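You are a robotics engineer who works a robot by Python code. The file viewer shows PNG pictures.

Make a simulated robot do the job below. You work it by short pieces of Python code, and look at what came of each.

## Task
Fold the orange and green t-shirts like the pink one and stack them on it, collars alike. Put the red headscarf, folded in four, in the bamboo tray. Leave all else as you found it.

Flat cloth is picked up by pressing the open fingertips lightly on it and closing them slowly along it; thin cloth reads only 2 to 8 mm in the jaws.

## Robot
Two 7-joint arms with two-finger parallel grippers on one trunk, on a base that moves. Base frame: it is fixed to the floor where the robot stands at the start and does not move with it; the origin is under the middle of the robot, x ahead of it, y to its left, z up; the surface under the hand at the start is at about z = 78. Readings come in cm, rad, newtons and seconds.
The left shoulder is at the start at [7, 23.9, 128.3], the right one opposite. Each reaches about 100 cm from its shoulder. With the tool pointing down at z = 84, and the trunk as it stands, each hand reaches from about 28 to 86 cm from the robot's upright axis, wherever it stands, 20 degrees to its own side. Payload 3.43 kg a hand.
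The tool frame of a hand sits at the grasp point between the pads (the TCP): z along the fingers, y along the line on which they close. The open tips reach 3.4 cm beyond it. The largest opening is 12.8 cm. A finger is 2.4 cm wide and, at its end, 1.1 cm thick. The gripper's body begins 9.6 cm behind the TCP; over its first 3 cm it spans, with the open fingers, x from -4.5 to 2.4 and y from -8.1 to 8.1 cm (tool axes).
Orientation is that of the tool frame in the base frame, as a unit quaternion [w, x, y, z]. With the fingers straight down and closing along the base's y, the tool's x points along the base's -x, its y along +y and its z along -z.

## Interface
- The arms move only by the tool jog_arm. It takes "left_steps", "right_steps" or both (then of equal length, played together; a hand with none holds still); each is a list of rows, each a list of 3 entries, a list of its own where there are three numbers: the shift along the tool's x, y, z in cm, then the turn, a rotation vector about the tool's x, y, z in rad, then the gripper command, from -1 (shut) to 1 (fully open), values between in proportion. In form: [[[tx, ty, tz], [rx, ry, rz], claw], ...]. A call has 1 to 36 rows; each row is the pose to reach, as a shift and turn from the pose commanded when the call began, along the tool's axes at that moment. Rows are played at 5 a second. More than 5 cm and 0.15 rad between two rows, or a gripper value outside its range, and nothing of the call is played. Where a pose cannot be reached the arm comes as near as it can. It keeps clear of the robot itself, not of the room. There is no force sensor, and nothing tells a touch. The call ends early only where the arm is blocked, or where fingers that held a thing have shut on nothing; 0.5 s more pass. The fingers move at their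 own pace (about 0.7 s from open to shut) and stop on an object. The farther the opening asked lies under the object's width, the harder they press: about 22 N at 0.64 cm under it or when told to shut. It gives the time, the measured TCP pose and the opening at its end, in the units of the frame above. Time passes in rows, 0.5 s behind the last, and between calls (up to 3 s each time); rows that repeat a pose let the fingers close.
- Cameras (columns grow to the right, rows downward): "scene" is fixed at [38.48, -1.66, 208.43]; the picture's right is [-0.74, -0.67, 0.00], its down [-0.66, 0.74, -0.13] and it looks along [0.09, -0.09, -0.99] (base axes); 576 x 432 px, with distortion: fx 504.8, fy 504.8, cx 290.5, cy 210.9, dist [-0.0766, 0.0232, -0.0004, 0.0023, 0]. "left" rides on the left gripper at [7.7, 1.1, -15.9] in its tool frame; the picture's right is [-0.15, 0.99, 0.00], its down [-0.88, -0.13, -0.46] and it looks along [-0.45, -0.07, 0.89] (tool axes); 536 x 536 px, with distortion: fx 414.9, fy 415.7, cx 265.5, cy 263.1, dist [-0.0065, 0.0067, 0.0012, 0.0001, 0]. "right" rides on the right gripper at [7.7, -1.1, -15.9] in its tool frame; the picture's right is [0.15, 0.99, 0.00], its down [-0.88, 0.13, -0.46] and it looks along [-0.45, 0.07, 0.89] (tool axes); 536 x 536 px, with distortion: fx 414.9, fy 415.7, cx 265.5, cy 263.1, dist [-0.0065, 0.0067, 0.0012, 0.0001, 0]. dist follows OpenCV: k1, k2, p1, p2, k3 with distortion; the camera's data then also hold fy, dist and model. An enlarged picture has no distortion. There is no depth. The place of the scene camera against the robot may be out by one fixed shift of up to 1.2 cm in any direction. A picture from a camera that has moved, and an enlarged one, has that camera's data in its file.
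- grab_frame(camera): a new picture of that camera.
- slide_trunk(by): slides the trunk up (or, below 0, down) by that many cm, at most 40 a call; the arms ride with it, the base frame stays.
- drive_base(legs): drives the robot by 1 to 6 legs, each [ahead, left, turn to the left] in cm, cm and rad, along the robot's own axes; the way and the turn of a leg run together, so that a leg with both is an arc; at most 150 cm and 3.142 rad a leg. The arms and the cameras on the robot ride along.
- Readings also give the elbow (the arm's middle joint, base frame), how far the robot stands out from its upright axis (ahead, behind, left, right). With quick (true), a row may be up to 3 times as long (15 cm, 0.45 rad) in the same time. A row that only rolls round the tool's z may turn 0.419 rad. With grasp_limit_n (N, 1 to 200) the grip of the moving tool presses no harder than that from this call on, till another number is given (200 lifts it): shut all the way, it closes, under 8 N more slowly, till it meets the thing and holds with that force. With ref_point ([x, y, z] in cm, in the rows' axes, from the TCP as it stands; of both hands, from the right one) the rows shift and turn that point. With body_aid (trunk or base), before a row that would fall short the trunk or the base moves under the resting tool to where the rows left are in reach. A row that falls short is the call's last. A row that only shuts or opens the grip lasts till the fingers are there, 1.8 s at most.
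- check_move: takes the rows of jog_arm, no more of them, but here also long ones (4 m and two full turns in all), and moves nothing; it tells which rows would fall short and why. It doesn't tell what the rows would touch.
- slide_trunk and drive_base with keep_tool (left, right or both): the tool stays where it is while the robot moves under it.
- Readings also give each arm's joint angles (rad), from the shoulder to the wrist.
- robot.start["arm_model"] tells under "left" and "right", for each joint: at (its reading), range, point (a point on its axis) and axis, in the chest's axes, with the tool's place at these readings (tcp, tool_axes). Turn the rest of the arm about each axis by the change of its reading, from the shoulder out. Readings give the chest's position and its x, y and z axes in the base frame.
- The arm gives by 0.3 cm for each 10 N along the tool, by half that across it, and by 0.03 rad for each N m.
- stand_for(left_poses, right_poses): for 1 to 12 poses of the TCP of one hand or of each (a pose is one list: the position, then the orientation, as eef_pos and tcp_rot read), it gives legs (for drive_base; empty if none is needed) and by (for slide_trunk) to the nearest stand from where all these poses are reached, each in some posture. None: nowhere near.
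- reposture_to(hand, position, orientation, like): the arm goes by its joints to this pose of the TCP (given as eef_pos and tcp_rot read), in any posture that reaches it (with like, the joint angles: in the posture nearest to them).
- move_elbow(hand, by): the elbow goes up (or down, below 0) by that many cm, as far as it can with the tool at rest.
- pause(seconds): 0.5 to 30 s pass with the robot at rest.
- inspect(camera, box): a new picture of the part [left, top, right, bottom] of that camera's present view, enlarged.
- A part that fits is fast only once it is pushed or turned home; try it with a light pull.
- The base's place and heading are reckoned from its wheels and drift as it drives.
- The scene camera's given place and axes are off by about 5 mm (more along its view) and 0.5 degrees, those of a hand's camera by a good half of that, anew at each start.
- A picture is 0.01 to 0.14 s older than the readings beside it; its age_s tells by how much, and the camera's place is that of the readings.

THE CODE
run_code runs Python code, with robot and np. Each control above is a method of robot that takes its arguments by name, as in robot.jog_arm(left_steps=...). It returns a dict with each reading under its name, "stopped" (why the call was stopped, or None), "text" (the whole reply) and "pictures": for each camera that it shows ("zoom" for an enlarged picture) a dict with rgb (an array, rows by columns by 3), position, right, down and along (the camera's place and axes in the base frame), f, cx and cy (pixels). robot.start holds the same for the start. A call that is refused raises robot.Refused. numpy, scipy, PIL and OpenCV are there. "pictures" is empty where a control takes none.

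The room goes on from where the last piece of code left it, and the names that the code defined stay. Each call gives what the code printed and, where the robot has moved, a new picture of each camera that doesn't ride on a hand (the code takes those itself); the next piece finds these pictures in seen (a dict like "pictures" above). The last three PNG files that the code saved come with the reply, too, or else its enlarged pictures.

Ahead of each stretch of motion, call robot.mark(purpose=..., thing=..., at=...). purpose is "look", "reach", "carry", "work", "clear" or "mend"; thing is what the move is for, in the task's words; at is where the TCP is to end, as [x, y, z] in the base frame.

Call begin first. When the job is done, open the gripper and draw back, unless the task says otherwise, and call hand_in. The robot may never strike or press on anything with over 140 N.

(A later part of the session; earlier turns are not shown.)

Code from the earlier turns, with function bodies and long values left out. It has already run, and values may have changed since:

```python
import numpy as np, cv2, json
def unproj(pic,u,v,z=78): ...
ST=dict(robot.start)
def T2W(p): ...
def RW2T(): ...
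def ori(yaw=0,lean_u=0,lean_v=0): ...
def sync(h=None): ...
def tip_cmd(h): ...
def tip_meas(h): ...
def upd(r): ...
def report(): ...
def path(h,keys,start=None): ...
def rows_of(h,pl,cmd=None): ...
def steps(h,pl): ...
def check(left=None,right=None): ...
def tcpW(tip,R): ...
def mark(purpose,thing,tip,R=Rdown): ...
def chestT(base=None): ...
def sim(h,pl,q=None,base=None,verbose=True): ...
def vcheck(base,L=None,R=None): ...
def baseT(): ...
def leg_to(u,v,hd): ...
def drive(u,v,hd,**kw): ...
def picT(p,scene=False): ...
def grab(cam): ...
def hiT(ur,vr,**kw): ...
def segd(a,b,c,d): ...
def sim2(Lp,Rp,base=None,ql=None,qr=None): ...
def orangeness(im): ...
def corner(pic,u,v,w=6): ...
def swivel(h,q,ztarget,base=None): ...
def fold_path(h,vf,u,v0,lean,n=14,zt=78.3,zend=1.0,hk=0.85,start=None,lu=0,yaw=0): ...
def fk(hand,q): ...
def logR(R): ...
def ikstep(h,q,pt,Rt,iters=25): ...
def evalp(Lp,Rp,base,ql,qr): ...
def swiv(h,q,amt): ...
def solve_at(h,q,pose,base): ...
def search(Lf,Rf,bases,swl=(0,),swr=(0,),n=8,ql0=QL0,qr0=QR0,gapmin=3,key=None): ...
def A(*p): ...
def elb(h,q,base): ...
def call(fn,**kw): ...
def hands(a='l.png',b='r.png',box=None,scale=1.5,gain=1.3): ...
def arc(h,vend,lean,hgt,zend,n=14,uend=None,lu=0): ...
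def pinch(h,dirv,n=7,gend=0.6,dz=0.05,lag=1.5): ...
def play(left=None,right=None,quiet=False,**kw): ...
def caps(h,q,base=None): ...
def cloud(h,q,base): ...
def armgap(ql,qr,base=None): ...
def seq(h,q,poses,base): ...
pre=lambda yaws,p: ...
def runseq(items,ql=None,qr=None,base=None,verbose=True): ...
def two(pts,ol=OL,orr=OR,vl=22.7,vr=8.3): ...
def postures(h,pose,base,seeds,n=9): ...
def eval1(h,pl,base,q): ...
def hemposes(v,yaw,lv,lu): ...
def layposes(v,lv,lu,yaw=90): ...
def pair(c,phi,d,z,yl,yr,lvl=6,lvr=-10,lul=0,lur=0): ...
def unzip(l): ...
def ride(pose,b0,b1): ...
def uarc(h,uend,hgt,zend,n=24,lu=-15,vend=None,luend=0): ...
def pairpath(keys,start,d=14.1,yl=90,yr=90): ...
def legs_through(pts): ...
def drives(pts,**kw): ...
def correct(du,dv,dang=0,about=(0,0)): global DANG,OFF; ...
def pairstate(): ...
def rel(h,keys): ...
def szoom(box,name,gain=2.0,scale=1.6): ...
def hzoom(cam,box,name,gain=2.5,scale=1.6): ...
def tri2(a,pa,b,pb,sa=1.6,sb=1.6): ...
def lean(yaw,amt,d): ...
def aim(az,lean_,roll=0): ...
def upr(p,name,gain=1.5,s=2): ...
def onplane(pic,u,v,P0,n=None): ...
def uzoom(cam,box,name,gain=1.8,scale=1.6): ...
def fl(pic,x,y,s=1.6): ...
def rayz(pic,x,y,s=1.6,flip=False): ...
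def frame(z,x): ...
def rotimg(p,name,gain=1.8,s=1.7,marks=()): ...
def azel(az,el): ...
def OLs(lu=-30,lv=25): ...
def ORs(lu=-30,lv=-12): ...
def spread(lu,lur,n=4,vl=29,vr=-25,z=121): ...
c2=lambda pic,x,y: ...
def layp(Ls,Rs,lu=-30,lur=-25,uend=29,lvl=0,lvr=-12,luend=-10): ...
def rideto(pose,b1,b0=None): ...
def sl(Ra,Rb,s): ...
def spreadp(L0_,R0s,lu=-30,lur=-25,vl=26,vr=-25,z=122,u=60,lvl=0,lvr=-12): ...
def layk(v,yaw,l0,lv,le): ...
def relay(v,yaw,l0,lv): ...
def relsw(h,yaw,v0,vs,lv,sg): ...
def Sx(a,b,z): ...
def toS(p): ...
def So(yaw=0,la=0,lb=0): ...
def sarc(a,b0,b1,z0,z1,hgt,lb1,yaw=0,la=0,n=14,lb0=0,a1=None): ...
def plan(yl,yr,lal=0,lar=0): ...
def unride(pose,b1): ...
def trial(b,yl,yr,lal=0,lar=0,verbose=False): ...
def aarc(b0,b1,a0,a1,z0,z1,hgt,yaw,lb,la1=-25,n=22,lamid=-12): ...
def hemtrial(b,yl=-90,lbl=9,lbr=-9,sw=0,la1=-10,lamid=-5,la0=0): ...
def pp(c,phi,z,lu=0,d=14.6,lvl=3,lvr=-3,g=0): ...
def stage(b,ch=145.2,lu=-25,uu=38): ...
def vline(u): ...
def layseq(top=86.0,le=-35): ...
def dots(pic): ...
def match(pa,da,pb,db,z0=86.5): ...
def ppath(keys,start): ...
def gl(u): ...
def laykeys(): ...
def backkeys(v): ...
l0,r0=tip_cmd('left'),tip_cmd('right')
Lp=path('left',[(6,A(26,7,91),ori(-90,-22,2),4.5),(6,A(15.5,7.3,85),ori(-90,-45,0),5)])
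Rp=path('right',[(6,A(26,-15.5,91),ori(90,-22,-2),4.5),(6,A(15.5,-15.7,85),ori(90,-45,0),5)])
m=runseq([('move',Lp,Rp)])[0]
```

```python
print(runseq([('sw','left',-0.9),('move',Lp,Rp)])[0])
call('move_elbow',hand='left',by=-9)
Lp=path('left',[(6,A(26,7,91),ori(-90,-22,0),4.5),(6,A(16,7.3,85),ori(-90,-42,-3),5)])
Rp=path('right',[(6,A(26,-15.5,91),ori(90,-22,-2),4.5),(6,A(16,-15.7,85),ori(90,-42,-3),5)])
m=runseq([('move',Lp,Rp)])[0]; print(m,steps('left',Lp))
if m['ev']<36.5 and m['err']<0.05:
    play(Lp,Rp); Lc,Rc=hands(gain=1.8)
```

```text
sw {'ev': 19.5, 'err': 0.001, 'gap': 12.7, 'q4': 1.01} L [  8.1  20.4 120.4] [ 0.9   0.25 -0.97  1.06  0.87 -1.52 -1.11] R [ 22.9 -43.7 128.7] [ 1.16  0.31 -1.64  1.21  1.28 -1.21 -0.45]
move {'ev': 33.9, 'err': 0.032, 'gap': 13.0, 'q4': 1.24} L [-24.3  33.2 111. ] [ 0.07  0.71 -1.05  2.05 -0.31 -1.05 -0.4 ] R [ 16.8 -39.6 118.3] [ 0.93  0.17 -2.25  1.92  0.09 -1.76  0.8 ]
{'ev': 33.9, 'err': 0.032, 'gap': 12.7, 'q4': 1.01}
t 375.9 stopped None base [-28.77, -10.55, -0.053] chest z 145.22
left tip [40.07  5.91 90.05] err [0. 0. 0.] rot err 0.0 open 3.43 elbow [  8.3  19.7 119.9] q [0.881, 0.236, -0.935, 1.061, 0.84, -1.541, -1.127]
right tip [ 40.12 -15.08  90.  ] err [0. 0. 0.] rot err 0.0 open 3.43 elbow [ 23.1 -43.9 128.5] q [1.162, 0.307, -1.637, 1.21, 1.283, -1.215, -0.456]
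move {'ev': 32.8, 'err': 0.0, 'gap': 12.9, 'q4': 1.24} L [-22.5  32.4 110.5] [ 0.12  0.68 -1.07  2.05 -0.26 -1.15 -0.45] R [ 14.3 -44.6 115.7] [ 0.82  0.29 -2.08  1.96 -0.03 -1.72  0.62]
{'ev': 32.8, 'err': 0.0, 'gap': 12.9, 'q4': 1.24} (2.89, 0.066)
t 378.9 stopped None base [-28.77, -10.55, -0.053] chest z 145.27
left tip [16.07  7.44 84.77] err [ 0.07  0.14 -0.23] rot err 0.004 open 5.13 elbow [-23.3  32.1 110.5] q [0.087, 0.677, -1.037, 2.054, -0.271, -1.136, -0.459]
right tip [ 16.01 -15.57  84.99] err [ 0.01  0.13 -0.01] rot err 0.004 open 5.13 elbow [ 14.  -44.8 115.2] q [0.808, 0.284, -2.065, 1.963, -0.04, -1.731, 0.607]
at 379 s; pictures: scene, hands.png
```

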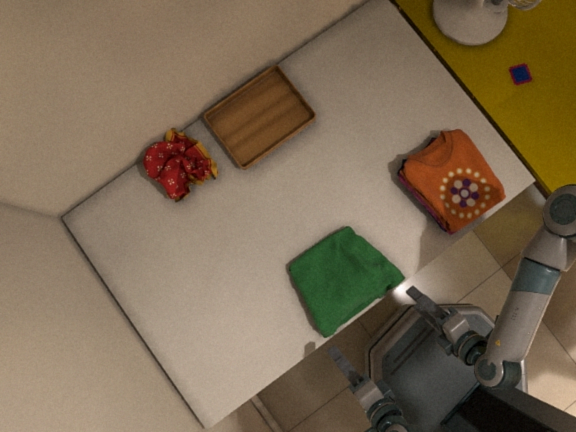

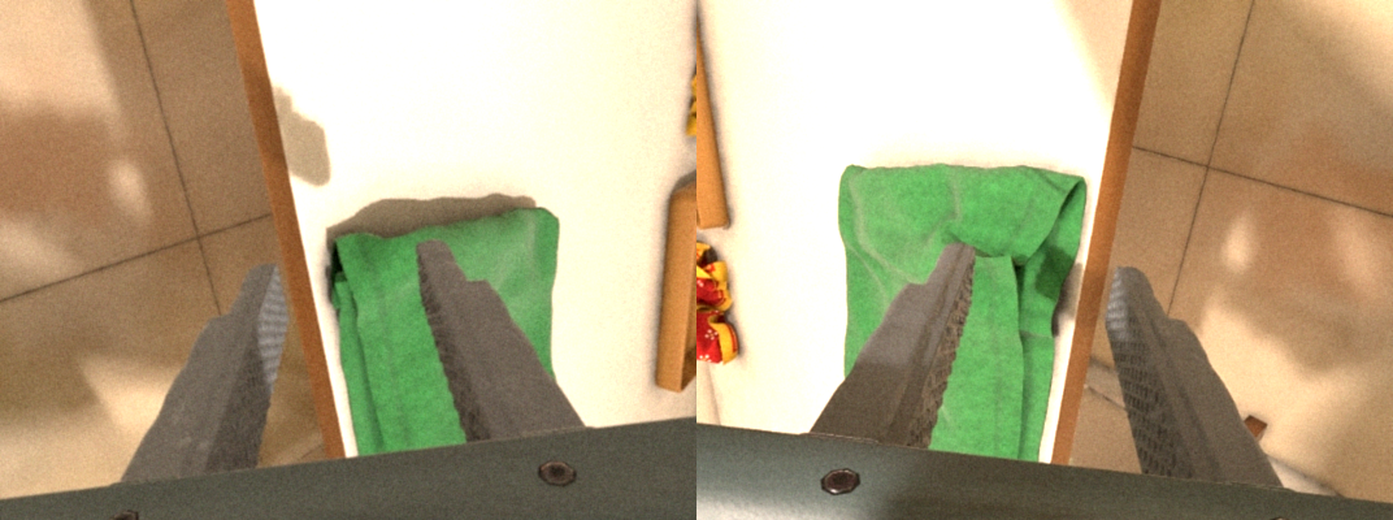

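```python
ZL=hzoom('left',[200,150,380,360],'a.png',gain=1.5)
ZR=hzoom('right',[170,110,350,360],'b.png',gain=1.5)
print('table edge',unproj(Lc,290/1.3,180/1.3,78.05),unproj(Lc,343/1.3,455/1.3,78.05),unproj(Rc,(1115-696.8)/1.3,100/1.3,78.05),unproj(Rc,(1052-696.8)/1.3,460/1.3,78.05))
ZS=szoom([280,220,410,345],'c.png',gain=2.0)
```

```text
table edge [19.34 11.09 78.05] [19.16 -5.09 78.05] [ 19.06 -22.2   78.05] [18.95 -1.06 78.05]
at 379 s; pictures: a.png, b.png, c.png
```

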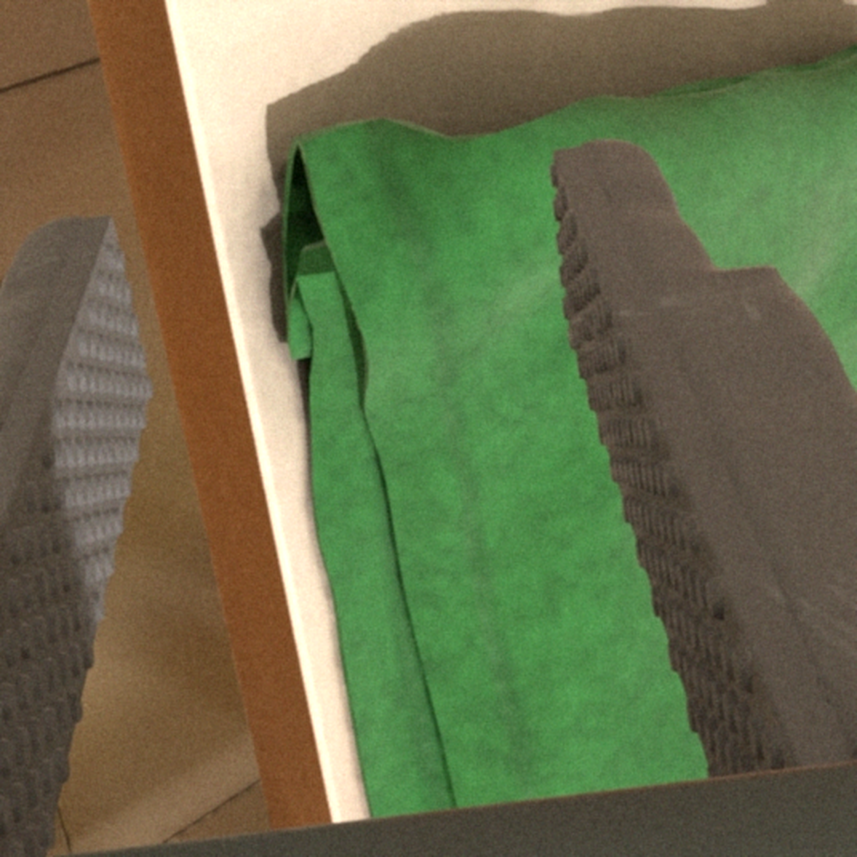

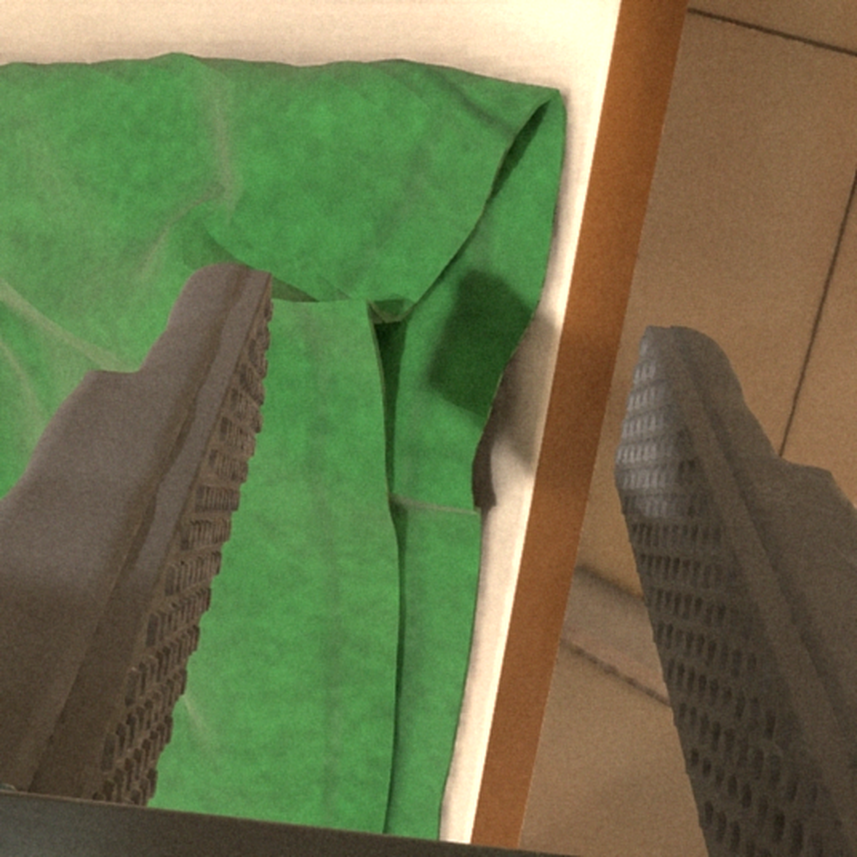

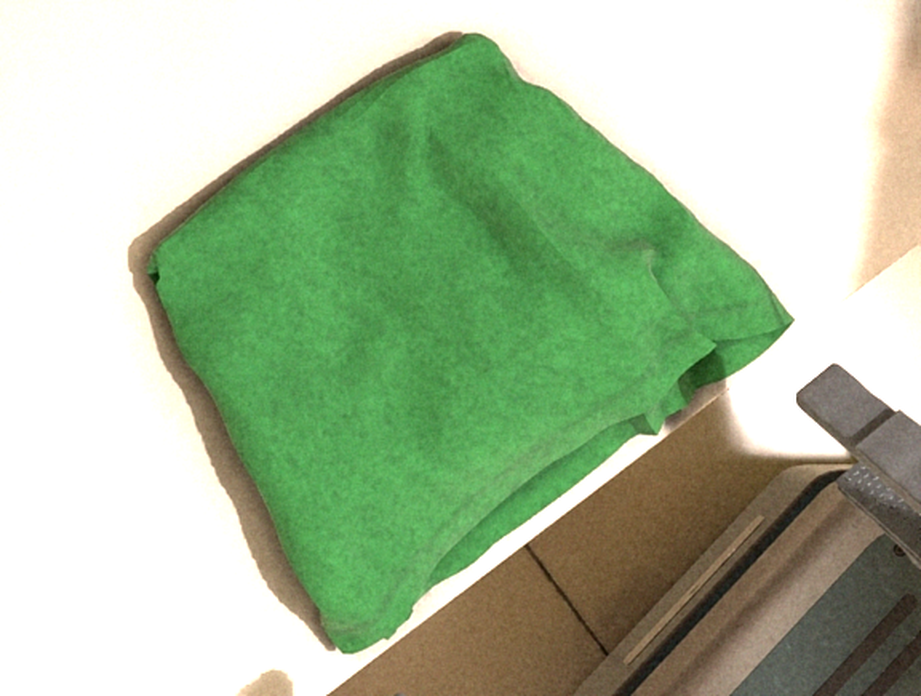

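```python
TH=42
def upf(u,v,z,g,yaw,th=TH,lv=0):
    """pose whose upper finger's inner tip edge is at (u,v,z)"""
    y=A(np.cos(np.radians(th)),0,np.sin(np.radians(th))); return (A(u,v,z)-y*g/2,ori(yaw,-th,lv),g)
def edgepath(h,v,yaw,zc):
    return path(h,[(4,)+upf(23,v,83,7.6,yaw),(4,)+upf(23,v,zc,7.6,yaw),(1,)+upf(23,v,zc,7.6,yaw),(6,)+upf(19.4,v,zc,7.6,yaw)])
Lp=edgepath('left',7.0,-90,78.35);Rp=edgepath('right',-15.9,90,78.08)
m=runseq([('move',Lp,Rp)])[0]; print(m,steps('left',Lp))
play(Lp[:9],Rp[:9]); Lc,Rc=hands(gain=1.4)
```

```text
move {'ev': 31.6, 'err': 0.003, 'gap': 12.9, 'q4': 1.6} L [-23.5  29.3 108.5] [ 0.07  0.6  -1.04  1.75 -0.33 -0.87 -0.39] R [ 10.8 -42.6 112.3] [ 0.71  0.23 -2.09  1.64 -0.07 -1.54  0.64]
{'ev': 31.6, 'err': 0.003, 'gap': 12.9, 'q4': 1.6} (1.9, 0.013)
t 381.0 stopped None base [-28.77, -10.55, -0.053] chest z 145.3
left tip [20.22  7.11 75.7 ] err [ 0.05  0.11 -0.1 ] rot err 0.005 open 7.64 elbow [-21.   28.6 108.3] q [0.126, 0.574, -1.031, 1.7, -0.286, -0.846, -0.415]
right tip [ 20.13 -15.78  75.67] err [-0.05  0.12  0.14] rot err 0.011 open 7.67 elbow [ 12.1 -42.8 113.2] q [0.749, 0.23, -2.077, 1.607, -0.049, -1.492, 0.63]
at 381 s; pictures: scene, hands.png
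```

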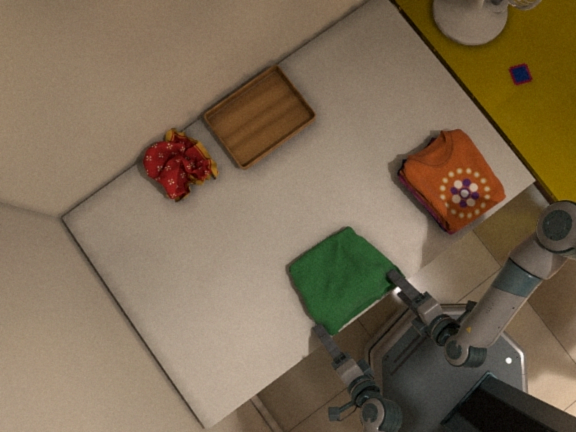

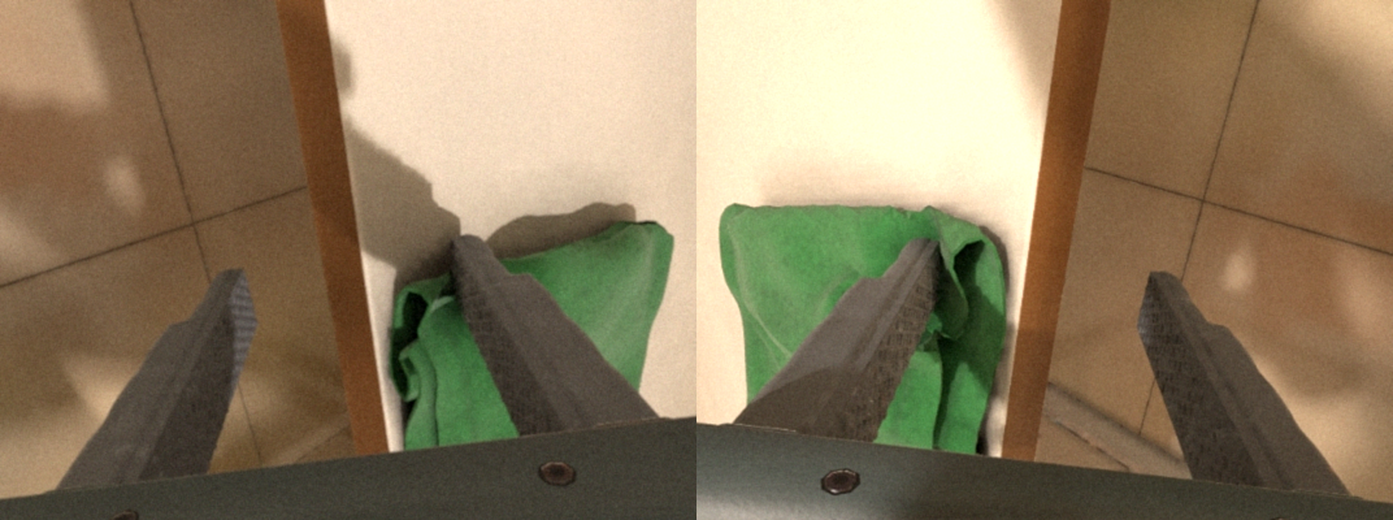

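```python
hiT((14,32),(-22,14),s=30,gain=2.4,tile=60,z=78.8,name='a.png',grid=2)
ZL=hzoom('left',[260,150,440,350],'b.png',gain=1.9)
ZR=hzoom('right',[100,120,280,340],'c.png',gain=1.7)
print(unproj(Lc,668/1.3,228/1.3,80),unproj(Rc,(727-696.8)/1.3,207/1.3,80))
```

```text
[40.61  4.13 80.  ] [ 39.01 -14.65  80.  ]
at 381 s; pictures: a.png, b.png, c.png
```

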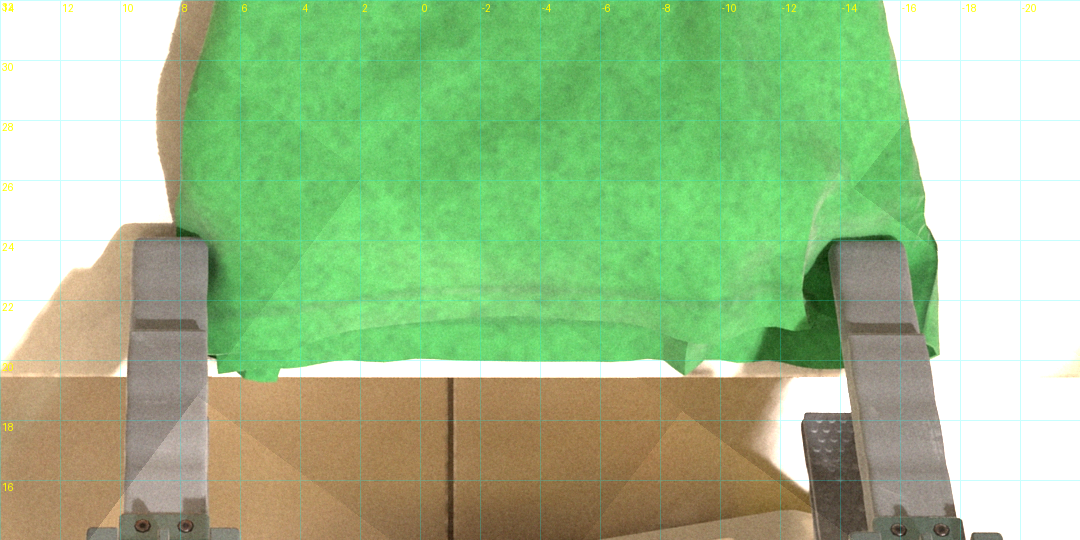

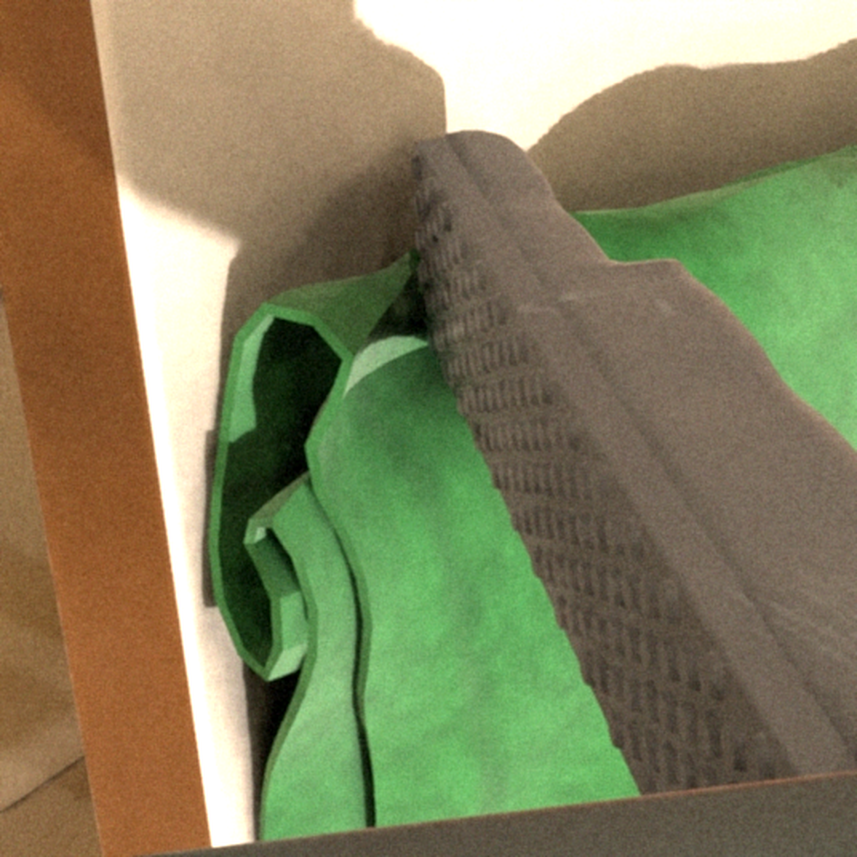

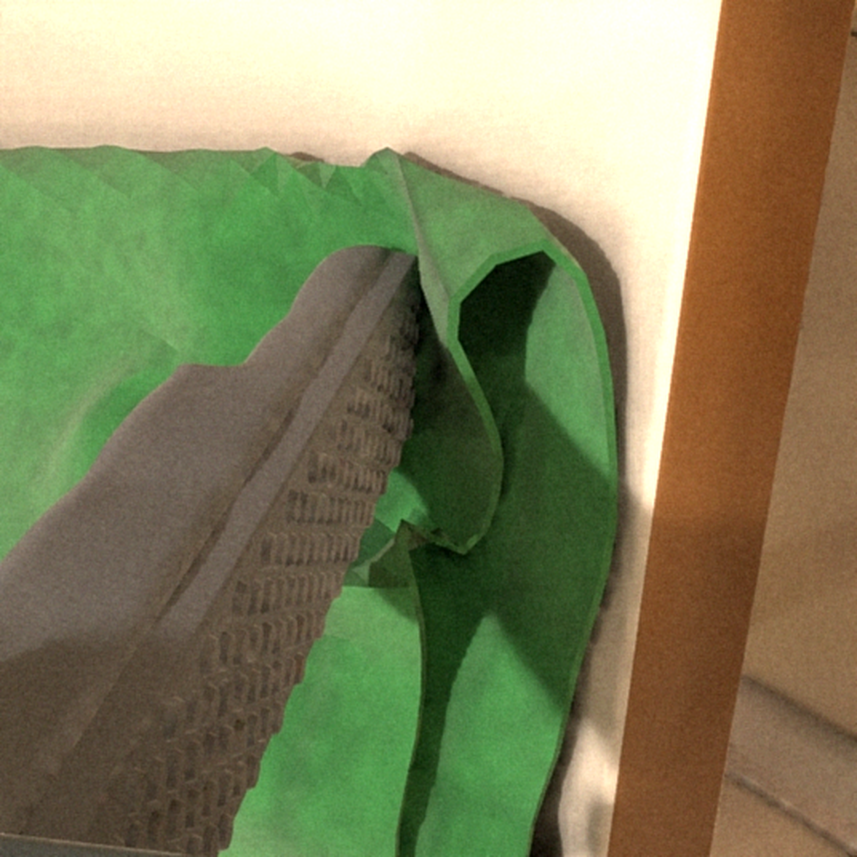

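```python
correct(0.15,1.15)
vr=tip_cmd('right')[0][1]; ur=tip_cmd('right')[0][0]+3.8*np.cos(np.radians(TH)); print(vr,ur)
Lp=path('left',[(2,)+upf(23.1,8.0,80.8,7.6,-90),(2,)+upf(23.1,6.9,80.4,7.6,-90),(2,)+upf(23.1,6.9,78.15,7.6,-90),(1,None,None,7.6),(6,)+upf(19.5,6.9,78.15,7.6,-90)])
Rp=path('right',[(7,None,None,7.6),(6,)+upf(19.5,vr,78.08,7.6,90)])
play(Lp,Rp); Lc,Rc=hands(gain=1.4); hiT((12,44),(-22,14),s=26,gain=2.4,z=78.8,name='a.png',grid=2)
```

```text
-14.749999999999996 23.149999999999995
t 384.0 stopped None base [-28.77, -10.55, -0.053] chest z 145.26
left tip [16.75  6.99 75.59] err [ 0.07  0.09 -0.02] rot err 0.008 open 7.67 elbow [-23.6  29.4 108. ] q [0.049, 0.576, -1.023, 1.752, -0.363, -0.869, -0.389]
right tip [ 16.68 -14.68  75.65] err [0.   0.07 0.11] rot err 0.011 open 7.7 elbow [ 11.  -41.4 112.1] q [0.712, 0.218, -2.101, 1.646, -0.08, -1.564, 0.656]
at 384 s; pictures: scene, hands.png, a.png
```

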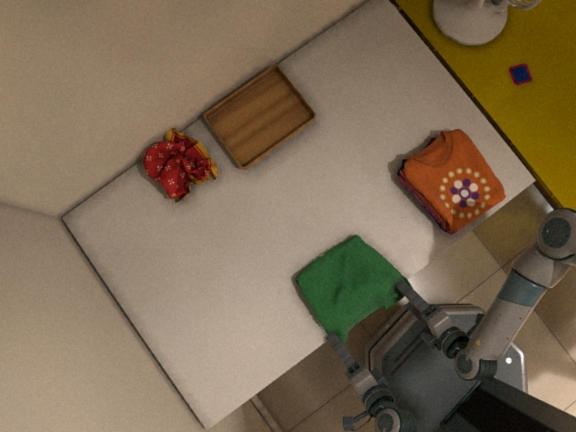

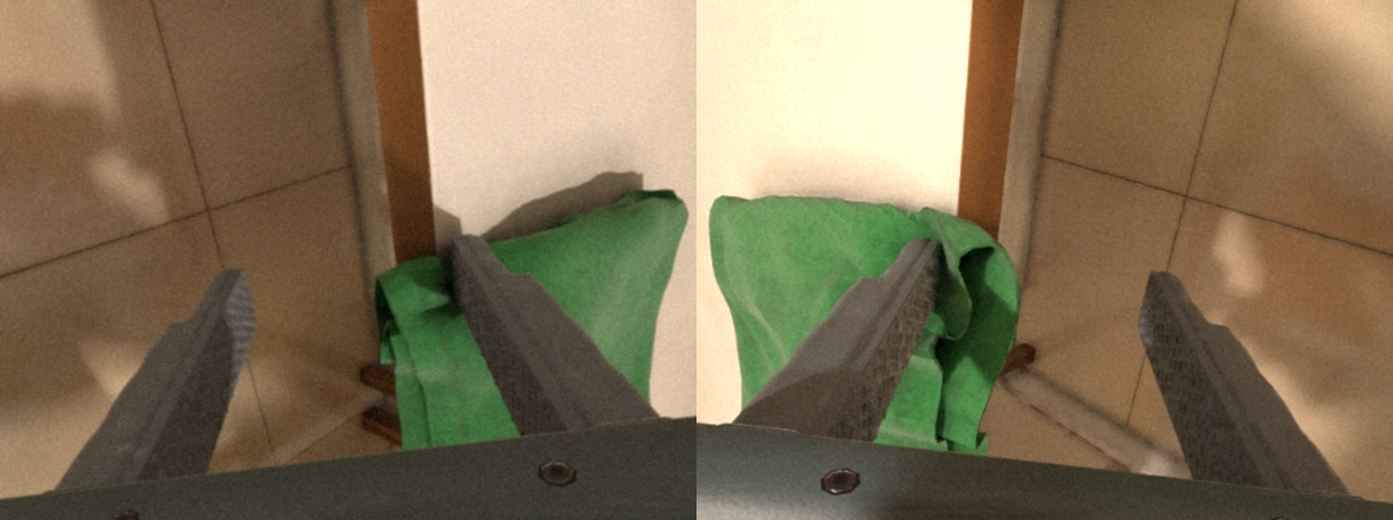

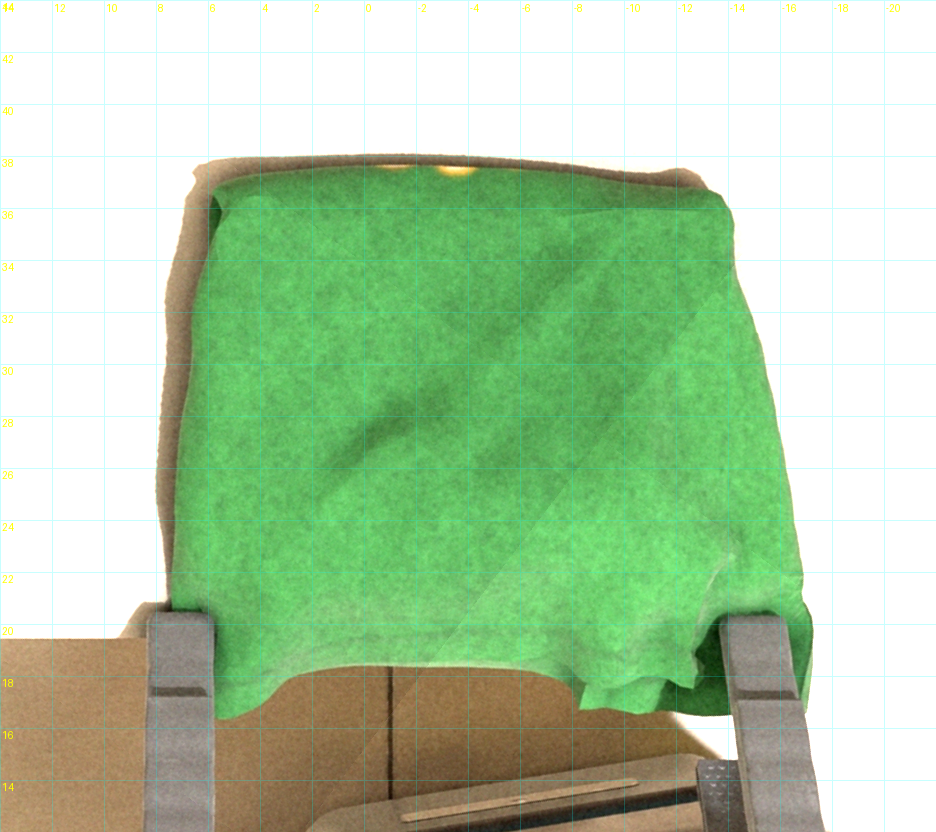

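```python
def edgeclose(v,yaw,u0,z0,u1,z1,g0=7.6,g1=0.6,n=8,lag=1.5,th=TH):
    out=[]
    for i in range(1,n+3):
        s=min(1,i/n); sg=np.clip((i-lag)/n,0,1); w=np.clip((s-0.5)/0.35,0,1)
        p,R,_=upf(u0+(u1-u0)*w,v,z0+(z1-z0)*w,g0+(g1-g0)*s,yaw,th); out.append((p,R,g0+(g1-g0)*sg if sg<1 else 0))
    return out+[out[-1]]
Lp=edgeclose(6.9,-90,19.5,78.15,18.9,78.6);Rp=edgeclose(vr,90,19.5,78.08,18.9,78.6)
Lp+=path('left',[(4,A(20.5,6.9,85),ori(-90,-38,0),0)],start=Lp[-1]);Rp+=path('right',[(4,A(20.5,vr,85),ori(90,-38,0),0)],start=Rp[-1])
play(Lp,Rp); Lc,Rc=hands(gain=1.4)
```

```text
t 393.4 stopped None base [-28.78, -10.55, -0.053] chest z 145.33
left tip [20.47  7.05 84.83] err [-0.03  0.15 -0.17] rot err 0.006 open 0.3 elbow [-18.5  32.3 110.2] q [0.206, 0.632, -1.031, 1.99, -0.075, -1.145, -0.534]
right tip [ 20.45 -14.62  85.05] err [-0.05  0.13  0.05] rot err 0.003 open 0.38 elbow [ 16.4 -43.8 117.8] q [0.885, 0.298, -2.009, 1.911, 0.122, -1.641, 0.543]
at 393 s; pictures: scene, hands.png
```

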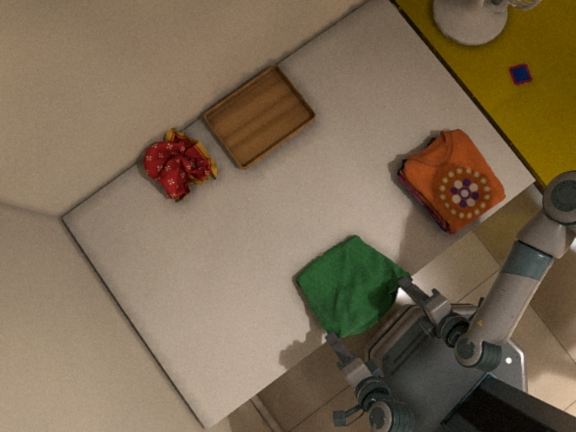

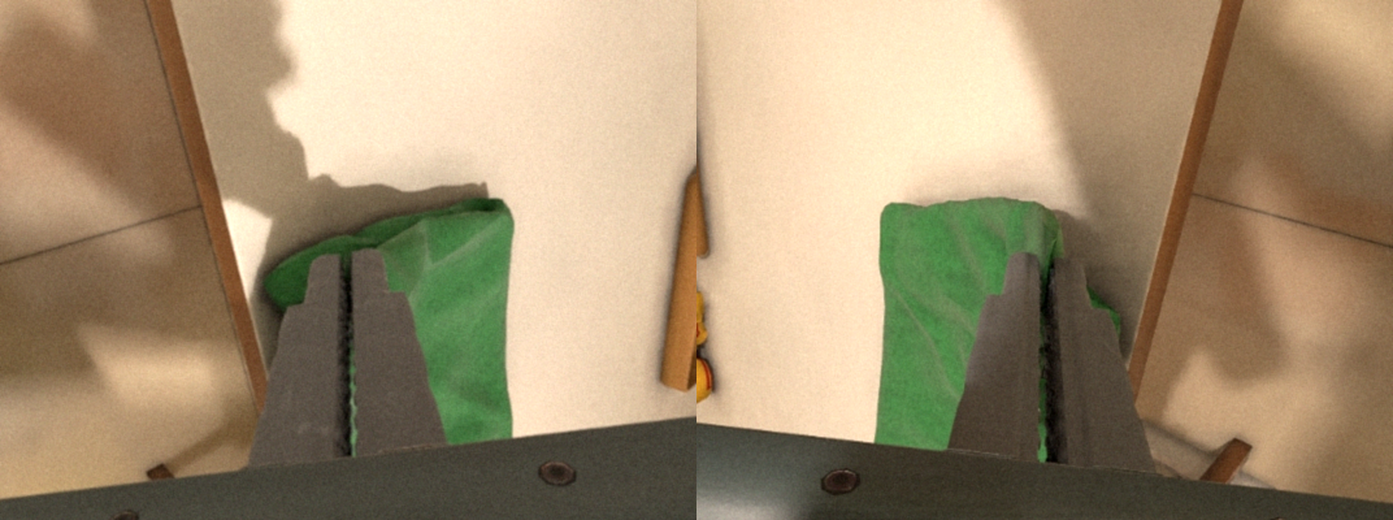

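```python
Lp=path('left',[(5,A(29,7.5,94),ori(-90,-28,0),0),(6,A(46,8,98),ori(-90,-22,0),0)])
Rp=path('right',[(5,A(29,-15.3,94),ori(90,-28,0),0),(6,A(46,-15.8,98),ori(90,-22,0),0)])
m=runseq([('move',Lp,Rp)])[0]; print(m,steps('left',Lp))
mark('mend','green t-shirt',A(46,8,98),ori(-90,-22,0))
play(Lp,Rp); Lc,Rc=hands(gain=1.5); hiT((12,52),(-24,16),s=24,gain=2.4,z=79.5,name='a.png',grid=5)
```

```text
move {'ev': 32.6, 'err': 0.0, 'gap': 11.9, 'q4': 1.35} L [  6.5  24.5 120.1] [ 0.86  0.32 -0.93  1.35  0.63 -1.4  -0.99] R [ 24.2 -45.9 133.2] [ 1.27  0.39 -1.72  1.47  0.92 -1.21 -0.15]
{'ev': 32.6, 'err': 0.0, 'gap': 11.9, 'q4': 1.35} (3.43, 0.035)
t 397.0 stopped None base [-28.77, -10.55, -0.053] chest z 145.19
left tip [46.08  8.07 97.94] err [ 0.08  0.07 -0.06] rot err 0.006 open 0.3 elbow [  6.3  25.  119.7] q [0.857, 0.342, -0.925, 1.398, 0.62, -1.417, -0.969]
right tip [ 45.97 -15.8   97.95] err [-0.03  0.   -0.05] rot err 0.001 open 0.38 elbow [ 24.3 -46.5 132.6] q [1.265, 0.4, -1.695, 1.508, 0.899, -1.241, -0.133]
at 397 s; pictures: scene, hands.png, a.png
```

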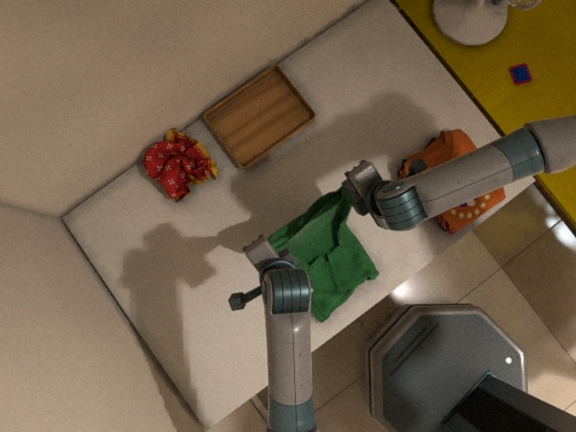

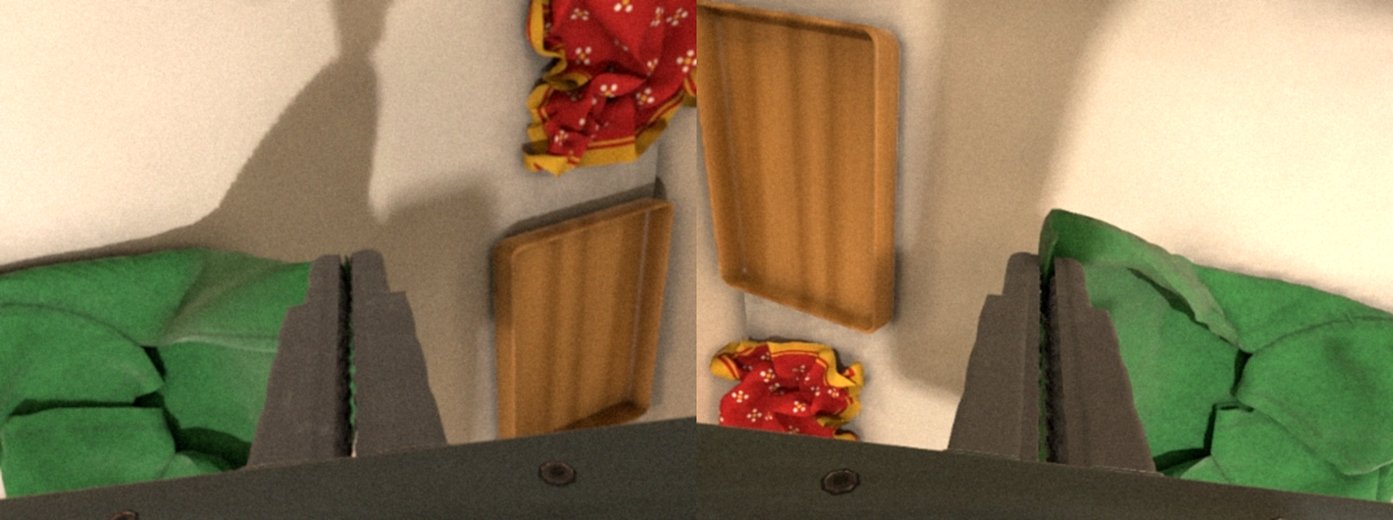

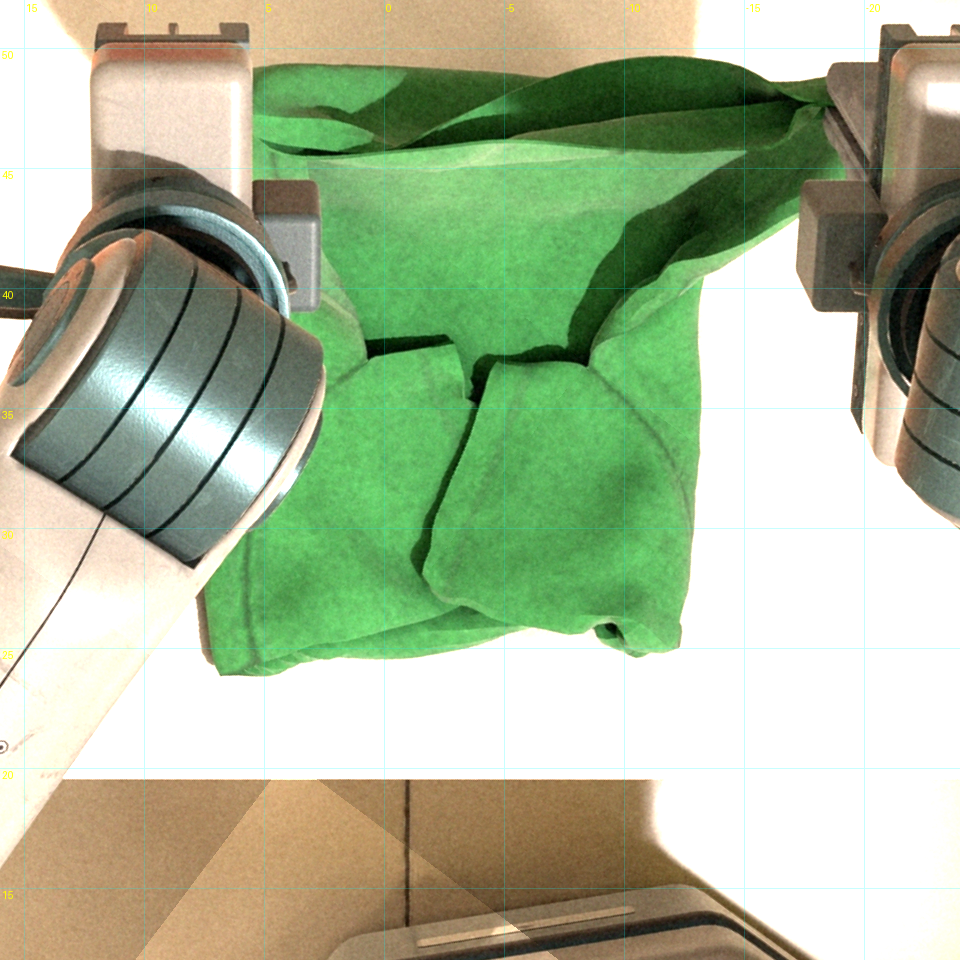

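```python
def hp(u,z,lu,vc=-4,d=24.5,g=0): return (A(u,vc+d/2,z),ori(-90,lu,0),g),(A(u,vc-d/2,z),ori(90,lu,0),g)
def hpath(keys,start=None,**kw):
    K=[(k[0],)+hp(*k[1:],**kw) for k in keys]
    return path('left',[(k[0],)+k[1] for k in K],start=None if start is None else start[0]),path('right',[(k[0],)+k[2] for k in K],start=None if start is None else start[1])
for lu in (-25,-45):
  La,Ra=hpath([(5,44,110,(lu-22)/2),(6,40,124,lu)])
  m0,ql,qr=evalp(La,Ra,baseT()+(145.2,),ST['left_joint angles'],ST['right_joint angles']); print(lu,m0)
  for b in [(-38,-16.5,9),(-44,-16.5,9),(-50,-16.5,9),(-38,-20,9),(-44,-12,3)]:
    l0=rideto(La[-1],b);r0=rideto(Ra[-1],b)
    Lb,Rb=hpath([(5,16,123,lu),(3,16,118,lu),(4,24,114,lu),(4,32,107,lu)],start=(l0,r0))
    m,q1,q2=evalp(Lb,Rb,b+(145.2,),ql,qr); print(b,m,q1,q2)
print(baseT())
```

```text
-25 {'ev': 33.1, 'err': 0.002, 'gap': 14.0, 'q4': 1.41}
(-38, -16.5, 9) {'ev': 38.8, 'err': 0.003, 'gap': 14.5, 'q4': 1.63} [ 1.13  0.52 -1.28  1.63  0.86 -1.38 -0.67] [ 1.38  0.46 -1.68  1.72  0.93 -1.37 -0.04]
(-44, -16.5, 9) {'ev': 36.4, 'err': 0.003, 'gap': 14.5, 'q4': 1.38} [ 1.14  0.41 -1.2   1.38  0.86 -1.34 -0.84] [ 1.38  0.41 -1.66  1.5   0.98 -1.29 -0.21]
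(-50, -16.5, 9) {'ev': 33.7, 'err': 0.003, 'gap': 14.5, 'q4': 1.07} [ 1.18  0.27 -1.15  1.07  0.86 -1.27 -1.01] [ 1.38  0.34 -1.63  1.25  1.03 -1.21 -0.38]
(-38, -20, 9) {'ev': 37.2, 'err': 0.003, 'gap': 14.5, 'q4': 1.62} [ 1.08  0.57 -1.19  1.62  0.86 -1.38 -0.76] [ 1.39  0.38 -1.69  1.66  0.94 -1.37 -0.02]
(-44, -12, 3) {'ev': 39.1, 'err': 0.003, 'gap': 14.5, 'q4': 1.46} [ 1.16  0.5  -1.27  1.48  0.87 -1.35 -0.67] [ 1.38  0.36 -1.65  1.46  0.99 -1.26 -0.3 ]
-45 {'ev': 32.1, 'err': 0.003, 'gap': 14.0, 'q4': 1.44}
(-38, -16.5, 9) {'ev': 36.2, 'err': 0.254, 'gap': 9.8, 'q4': 1.84} [ 0.63  0.42 -0.74  1.84  0.28 -1.37 -0.91] [ 1.7   0.27 -2.32  1.89  0.62 -1.21  0.66]
(-44, -16.5, 9) {'ev': 34.8, 'err': 0.038, 'gap': 13.8, 'q4': 1.63} [ 0.79  0.4  -0.86  1.63  0.35 -1.25 -0.87] [ 1.48  0.4  -1.99  1.71  0.58 -1.24  0.28]
(-50, -16.5, 9) {'ev': 32.6, 'err': 0.003, 'gap': 14.5, 'q4': 1.39} [ 0.9   0.33 -0.91  1.39  0.41 -1.13 -0.92] [ 1.35  0.4  -1.75  1.51  0.55 -1.19  0.01]
(-38, -20, 9) {'ev': 33.8, 'err': 0.248, 'gap': 12.5, 'q4': 1.84} [ 0.54  0.37 -0.54  1.84  0.28 -1.38 -1.1 ] [ 1.69  0.19 -2.31  1.84  0.67 -1.2   0.67]
(-44, -12, 3) {'ev': 38.0, 'err': 0.108, 'gap': 13.4, 'q4': 1.69} [ 0.77  0.48 -0.89  1.72  0.32 -1.31 -0.73] [ 1.44  0.38 -1.93  1.69  0.55 -1.19  0.17]
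(np.float64(-26.656230993420632), np.float64(-16.536361563975365), np.float64(9.313323685806637))
at 397 s; pictures: none, as the robot has not moved
```

```python
La,Ra=hpath([(4,43,108,-23),(6,37,124.5,-25)])
print(steps('left',La),runseq([('move',La,Ra)])[0])
mark('mend','green t-shirt',La[-1][0],La[-1][1])
play(La,Ra); Lc,Rc=hands(gain=1.5); Z=szoom([230,150,430,350],'a.png',gain=2.0)
```

```text
move {'ev': 34.8, 'err': 0.003, 'gap': 14.1, 'q4': 1.42} L [  8.6  34.8 136.8] [ 1.3   0.58 -1.1   1.92  1.07 -1.73 -0.57] R [ 25.1 -50.  147.2] [ 1.61  0.5  -1.52  1.98  1.2  -1.65  0.05]
(3.08, 0.006) {'ev': 34.8, 'err': 0.003, 'gap': 14.1, 'q4': 1.42}
t 400.5 stopped None base [-28.77, -10.55, -0.053] chest z 145.21
left tip [ 36.76   8.18 124.5 ] err [-0.24 -0.07  0.  ] rot err 0.001 open 0.3 elbow [  8.7  34.4 135.3] q [1.258, 0.569, -1.025, 1.96, 1.045, -1.792, -0.574]
right tip [ 36.82 -16.17 124.56] err [-0.18  0.08  0.06] rot err 0.006 open 0.38 elbow [ 25.4 -50.  147.8] q [1.632, 0.49, -1.532, 2.014, 1.208, -1.656, 0.094]
at 401 s; pictures: scene, hands.png, a.png
```

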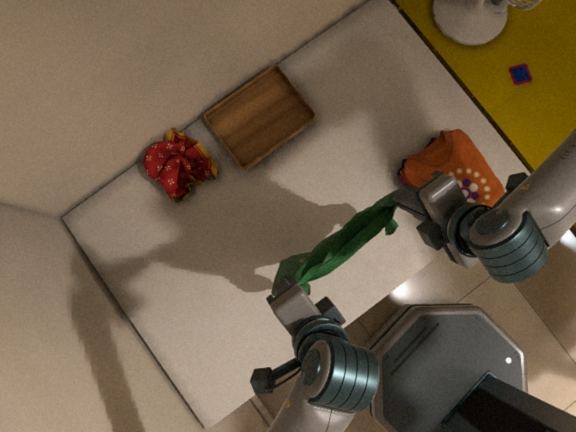

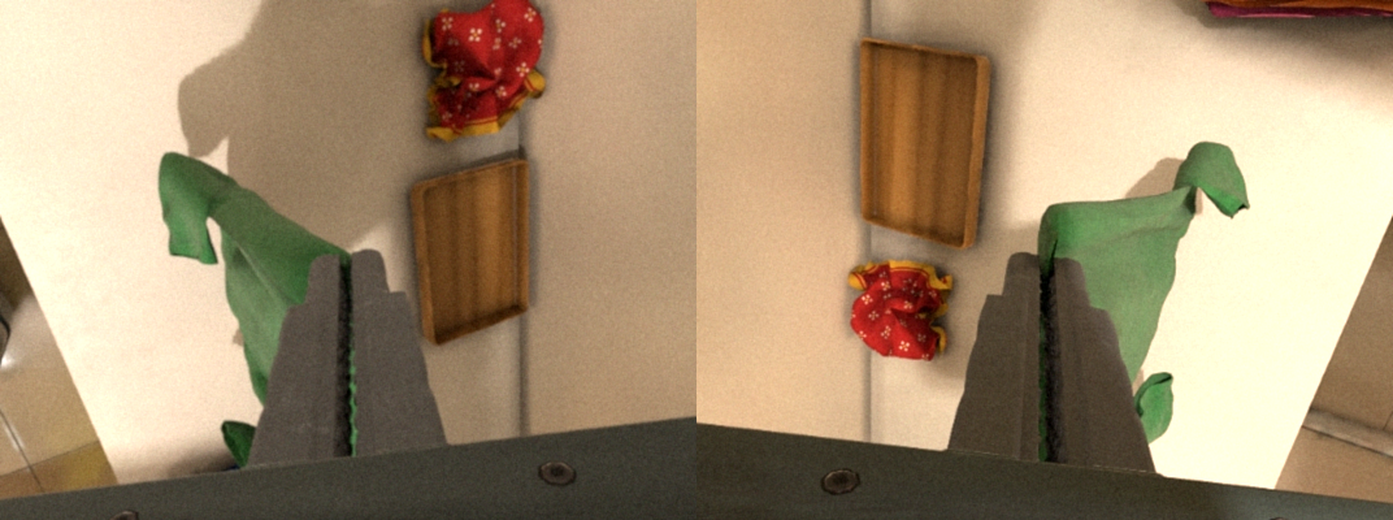

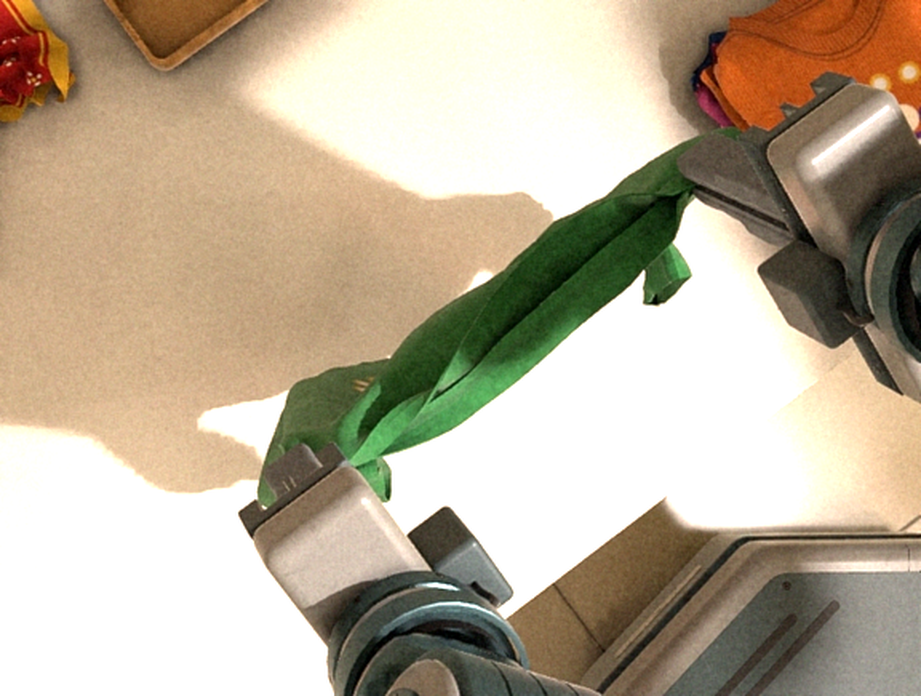

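```python
def laytrial(b1,b2,verbose=False,um=41,zm=100.5):
    l0=rideto(tip_cmd('left'),b1);r0=rideto(tip_cmd('right'),b1)
    Lb,Rb=hpath([(4,17,123,-25),(4,15.5,115.5,-25),(4,23,114,-25),(4,32,108,-25),(4,um,zm,-25)],start=(l0,r0))
    m,ql,qr=evalp(Lb,Rb,b1+(145.2,),ST['left_joint angles'],ST['right_joint angles'])
    mm=[]
    for s in (.25,.5,.75,1):
        bb=tuple(np.array(b1)+s*(np.array(b2)-b1)); m2,ql,qr=evalp([Lb[-1]],[Rb[-1]],bb+(145.2,),ql,qr); mm.append((m2['ev'],m2['err']))
    Lc_,Rc_=hpath([(5,51,90,-10),(4,57.5,82.5,5),(3,60.3,79.5,15)],start=(Lb[-1],Rb[-1]))
    m3,ql,qr=evalp(Lc_,Rc_,b2+(145.2,),ql,qr); print(b1,b2,m,mm,m3,ql,qr)
for b1 in [(-41,-21,9),(-42,-20,9)]:
    for b2 in [(2,-21,15),(-4,-22,12),(0,-23,20),(-8,-22,10)]: laytrial(b1,b2)
```

```text
(-41, -21, 9) (2, -21, 15) {'ev': 35.7, 'err': 0.003, 'gap': 14.5, 'q4': 0.96} [(27.3, 0.003), (32.3, 0.0), (35.7, 0.0), (26.3, 0.259)] {'ev': 25.7, 'err': 0.144, 'gap': 12.3, 'q4': 0.35} [ 0.9  -0.06 -0.76  0.35  0.6  -1.45 -1.51] [ 1.18  0.2  -2.1   0.95  1.86 -0.99 -0.62]
(-41, -21, 9) (-4, -22, 12) {'ev': 35.7, 'err': 0.003, 'gap': 14.5, 'q4': 0.96} [(26.5, 0.001), (31.1, 0.0), (34.5, 0.003), (35.5, 0.044)] {'ev': 34.6, 'err': 0.113, 'gap': 14.4, 'q4': 0.38} [ 1.01  0.05 -1.36  0.38  1.21 -1.31 -1.43] [ 1.02  0.   -1.63  0.44  1.55 -1.25 -0.93]
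(-41, -21, 9) (0, -23, 20) {'ev': 35.7, 'err': 0.003, 'gap': 14.5, 'q4': 0.96} [(26.4, 0.002), (30.8, 0.0), (33.8, 0.0), (34.1, 0.17)] {'ev': 33.2, 'err': 0.108, 'gap': 14.4, 'q4': 0.43} [ 1.   -0.04 -1.41  0.43  1.18 -1.33 -1.42] [ 1.15  0.26 -2.02  0.92  1.83 -1.02 -0.62]
(-41, -21, 9) (-8, -22, 10) {'ev': 35.7, 'err': 0.003, 'gap': 14.5, 'q4': 0.96} [(26.0, 0.0), (30.4, 0.0), (33.7, 0.002), (36.3, 0.001)] {'ev': 35.0, 'err': 0.189, 'gap': 14.4, 'q4': 0.41} [ 1.09  0.09 -1.72  0.41  1.57 -1.21 -1.39] [ 1.05 -0.   -1.62  0.46  1.52 -1.22 -0.93]
(-42, -20, 9) (2, -21, 15) {'ev': 35.7, 'err': 0.003, 'gap': 14.5, 'q4': 0.89} [(27.2, 0.0), (32.3, 0.0), (35.8, 0.0), (26.0, 0.265)] {'ev': 25.9, 'err': 0.15, 'gap': 12.4, 'q4': 0.35} [ 0.9  -0.06 -0.77  0.35  0.61 -1.45 -1.51] [ 1.18  0.2  -2.1   0.95  1.86 -0.99 -0.62]
(-42, -20, 9) (-4, -22, 12) {'ev': 35.7, 'err': 0.003, 'gap': 14.5, 'q4': 0.89} [(26.4, 0.002), (31.1, 0.0), (34.5, 0.0), (35.2, 0.052)] {'ev': 34.4, 'err': 0.113, 'gap': 14.4, 'q4': 0.38} [ 1.    0.05 -1.34  0.38  1.19 -1.32 -1.43] [ 1.03  0.   -1.66  0.44  1.58 -1.24 -0.93]
(-42, -20, 9) (0, -23, 20) {'ev': 35.7, 'err': 0.003, 'gap': 14.5, 'q4': 0.89} [(26.3, 0.0), (30.8, 0.0), (33.9, 0.0), (33.9, 0.17)] {'ev': 33.0, 'err': 0.108, 'gap': 14.4, 'q4': 0.43} [ 1.   -0.04 -1.4   0.43  1.17 -1.33 -1.42] [ 1.15  0.26 -2.03  0.92  1.83 -1.02 -0.62]
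(-42, -20, 9) (-8, -22, 10) {'ev': 35.7, 'err': 0.003, 'gap': 14.5, 'q4': 0.89} [(25.9, 0.001), (30.4, 0.0), (33.8, 0.002), (36.3, 0.001)] {'ev': 35.0, 'err': 0.189, 'gap': 14.4, 'q4': 0.41} [ 1.09  0.09 -1.73  0.41  1.57 -1.2  -1.39] [ 1.04 -0.   -1.62  0.46  1.51 -1.22 -0.93]
at 401 s; pictures: none, as the robot has not moved
```

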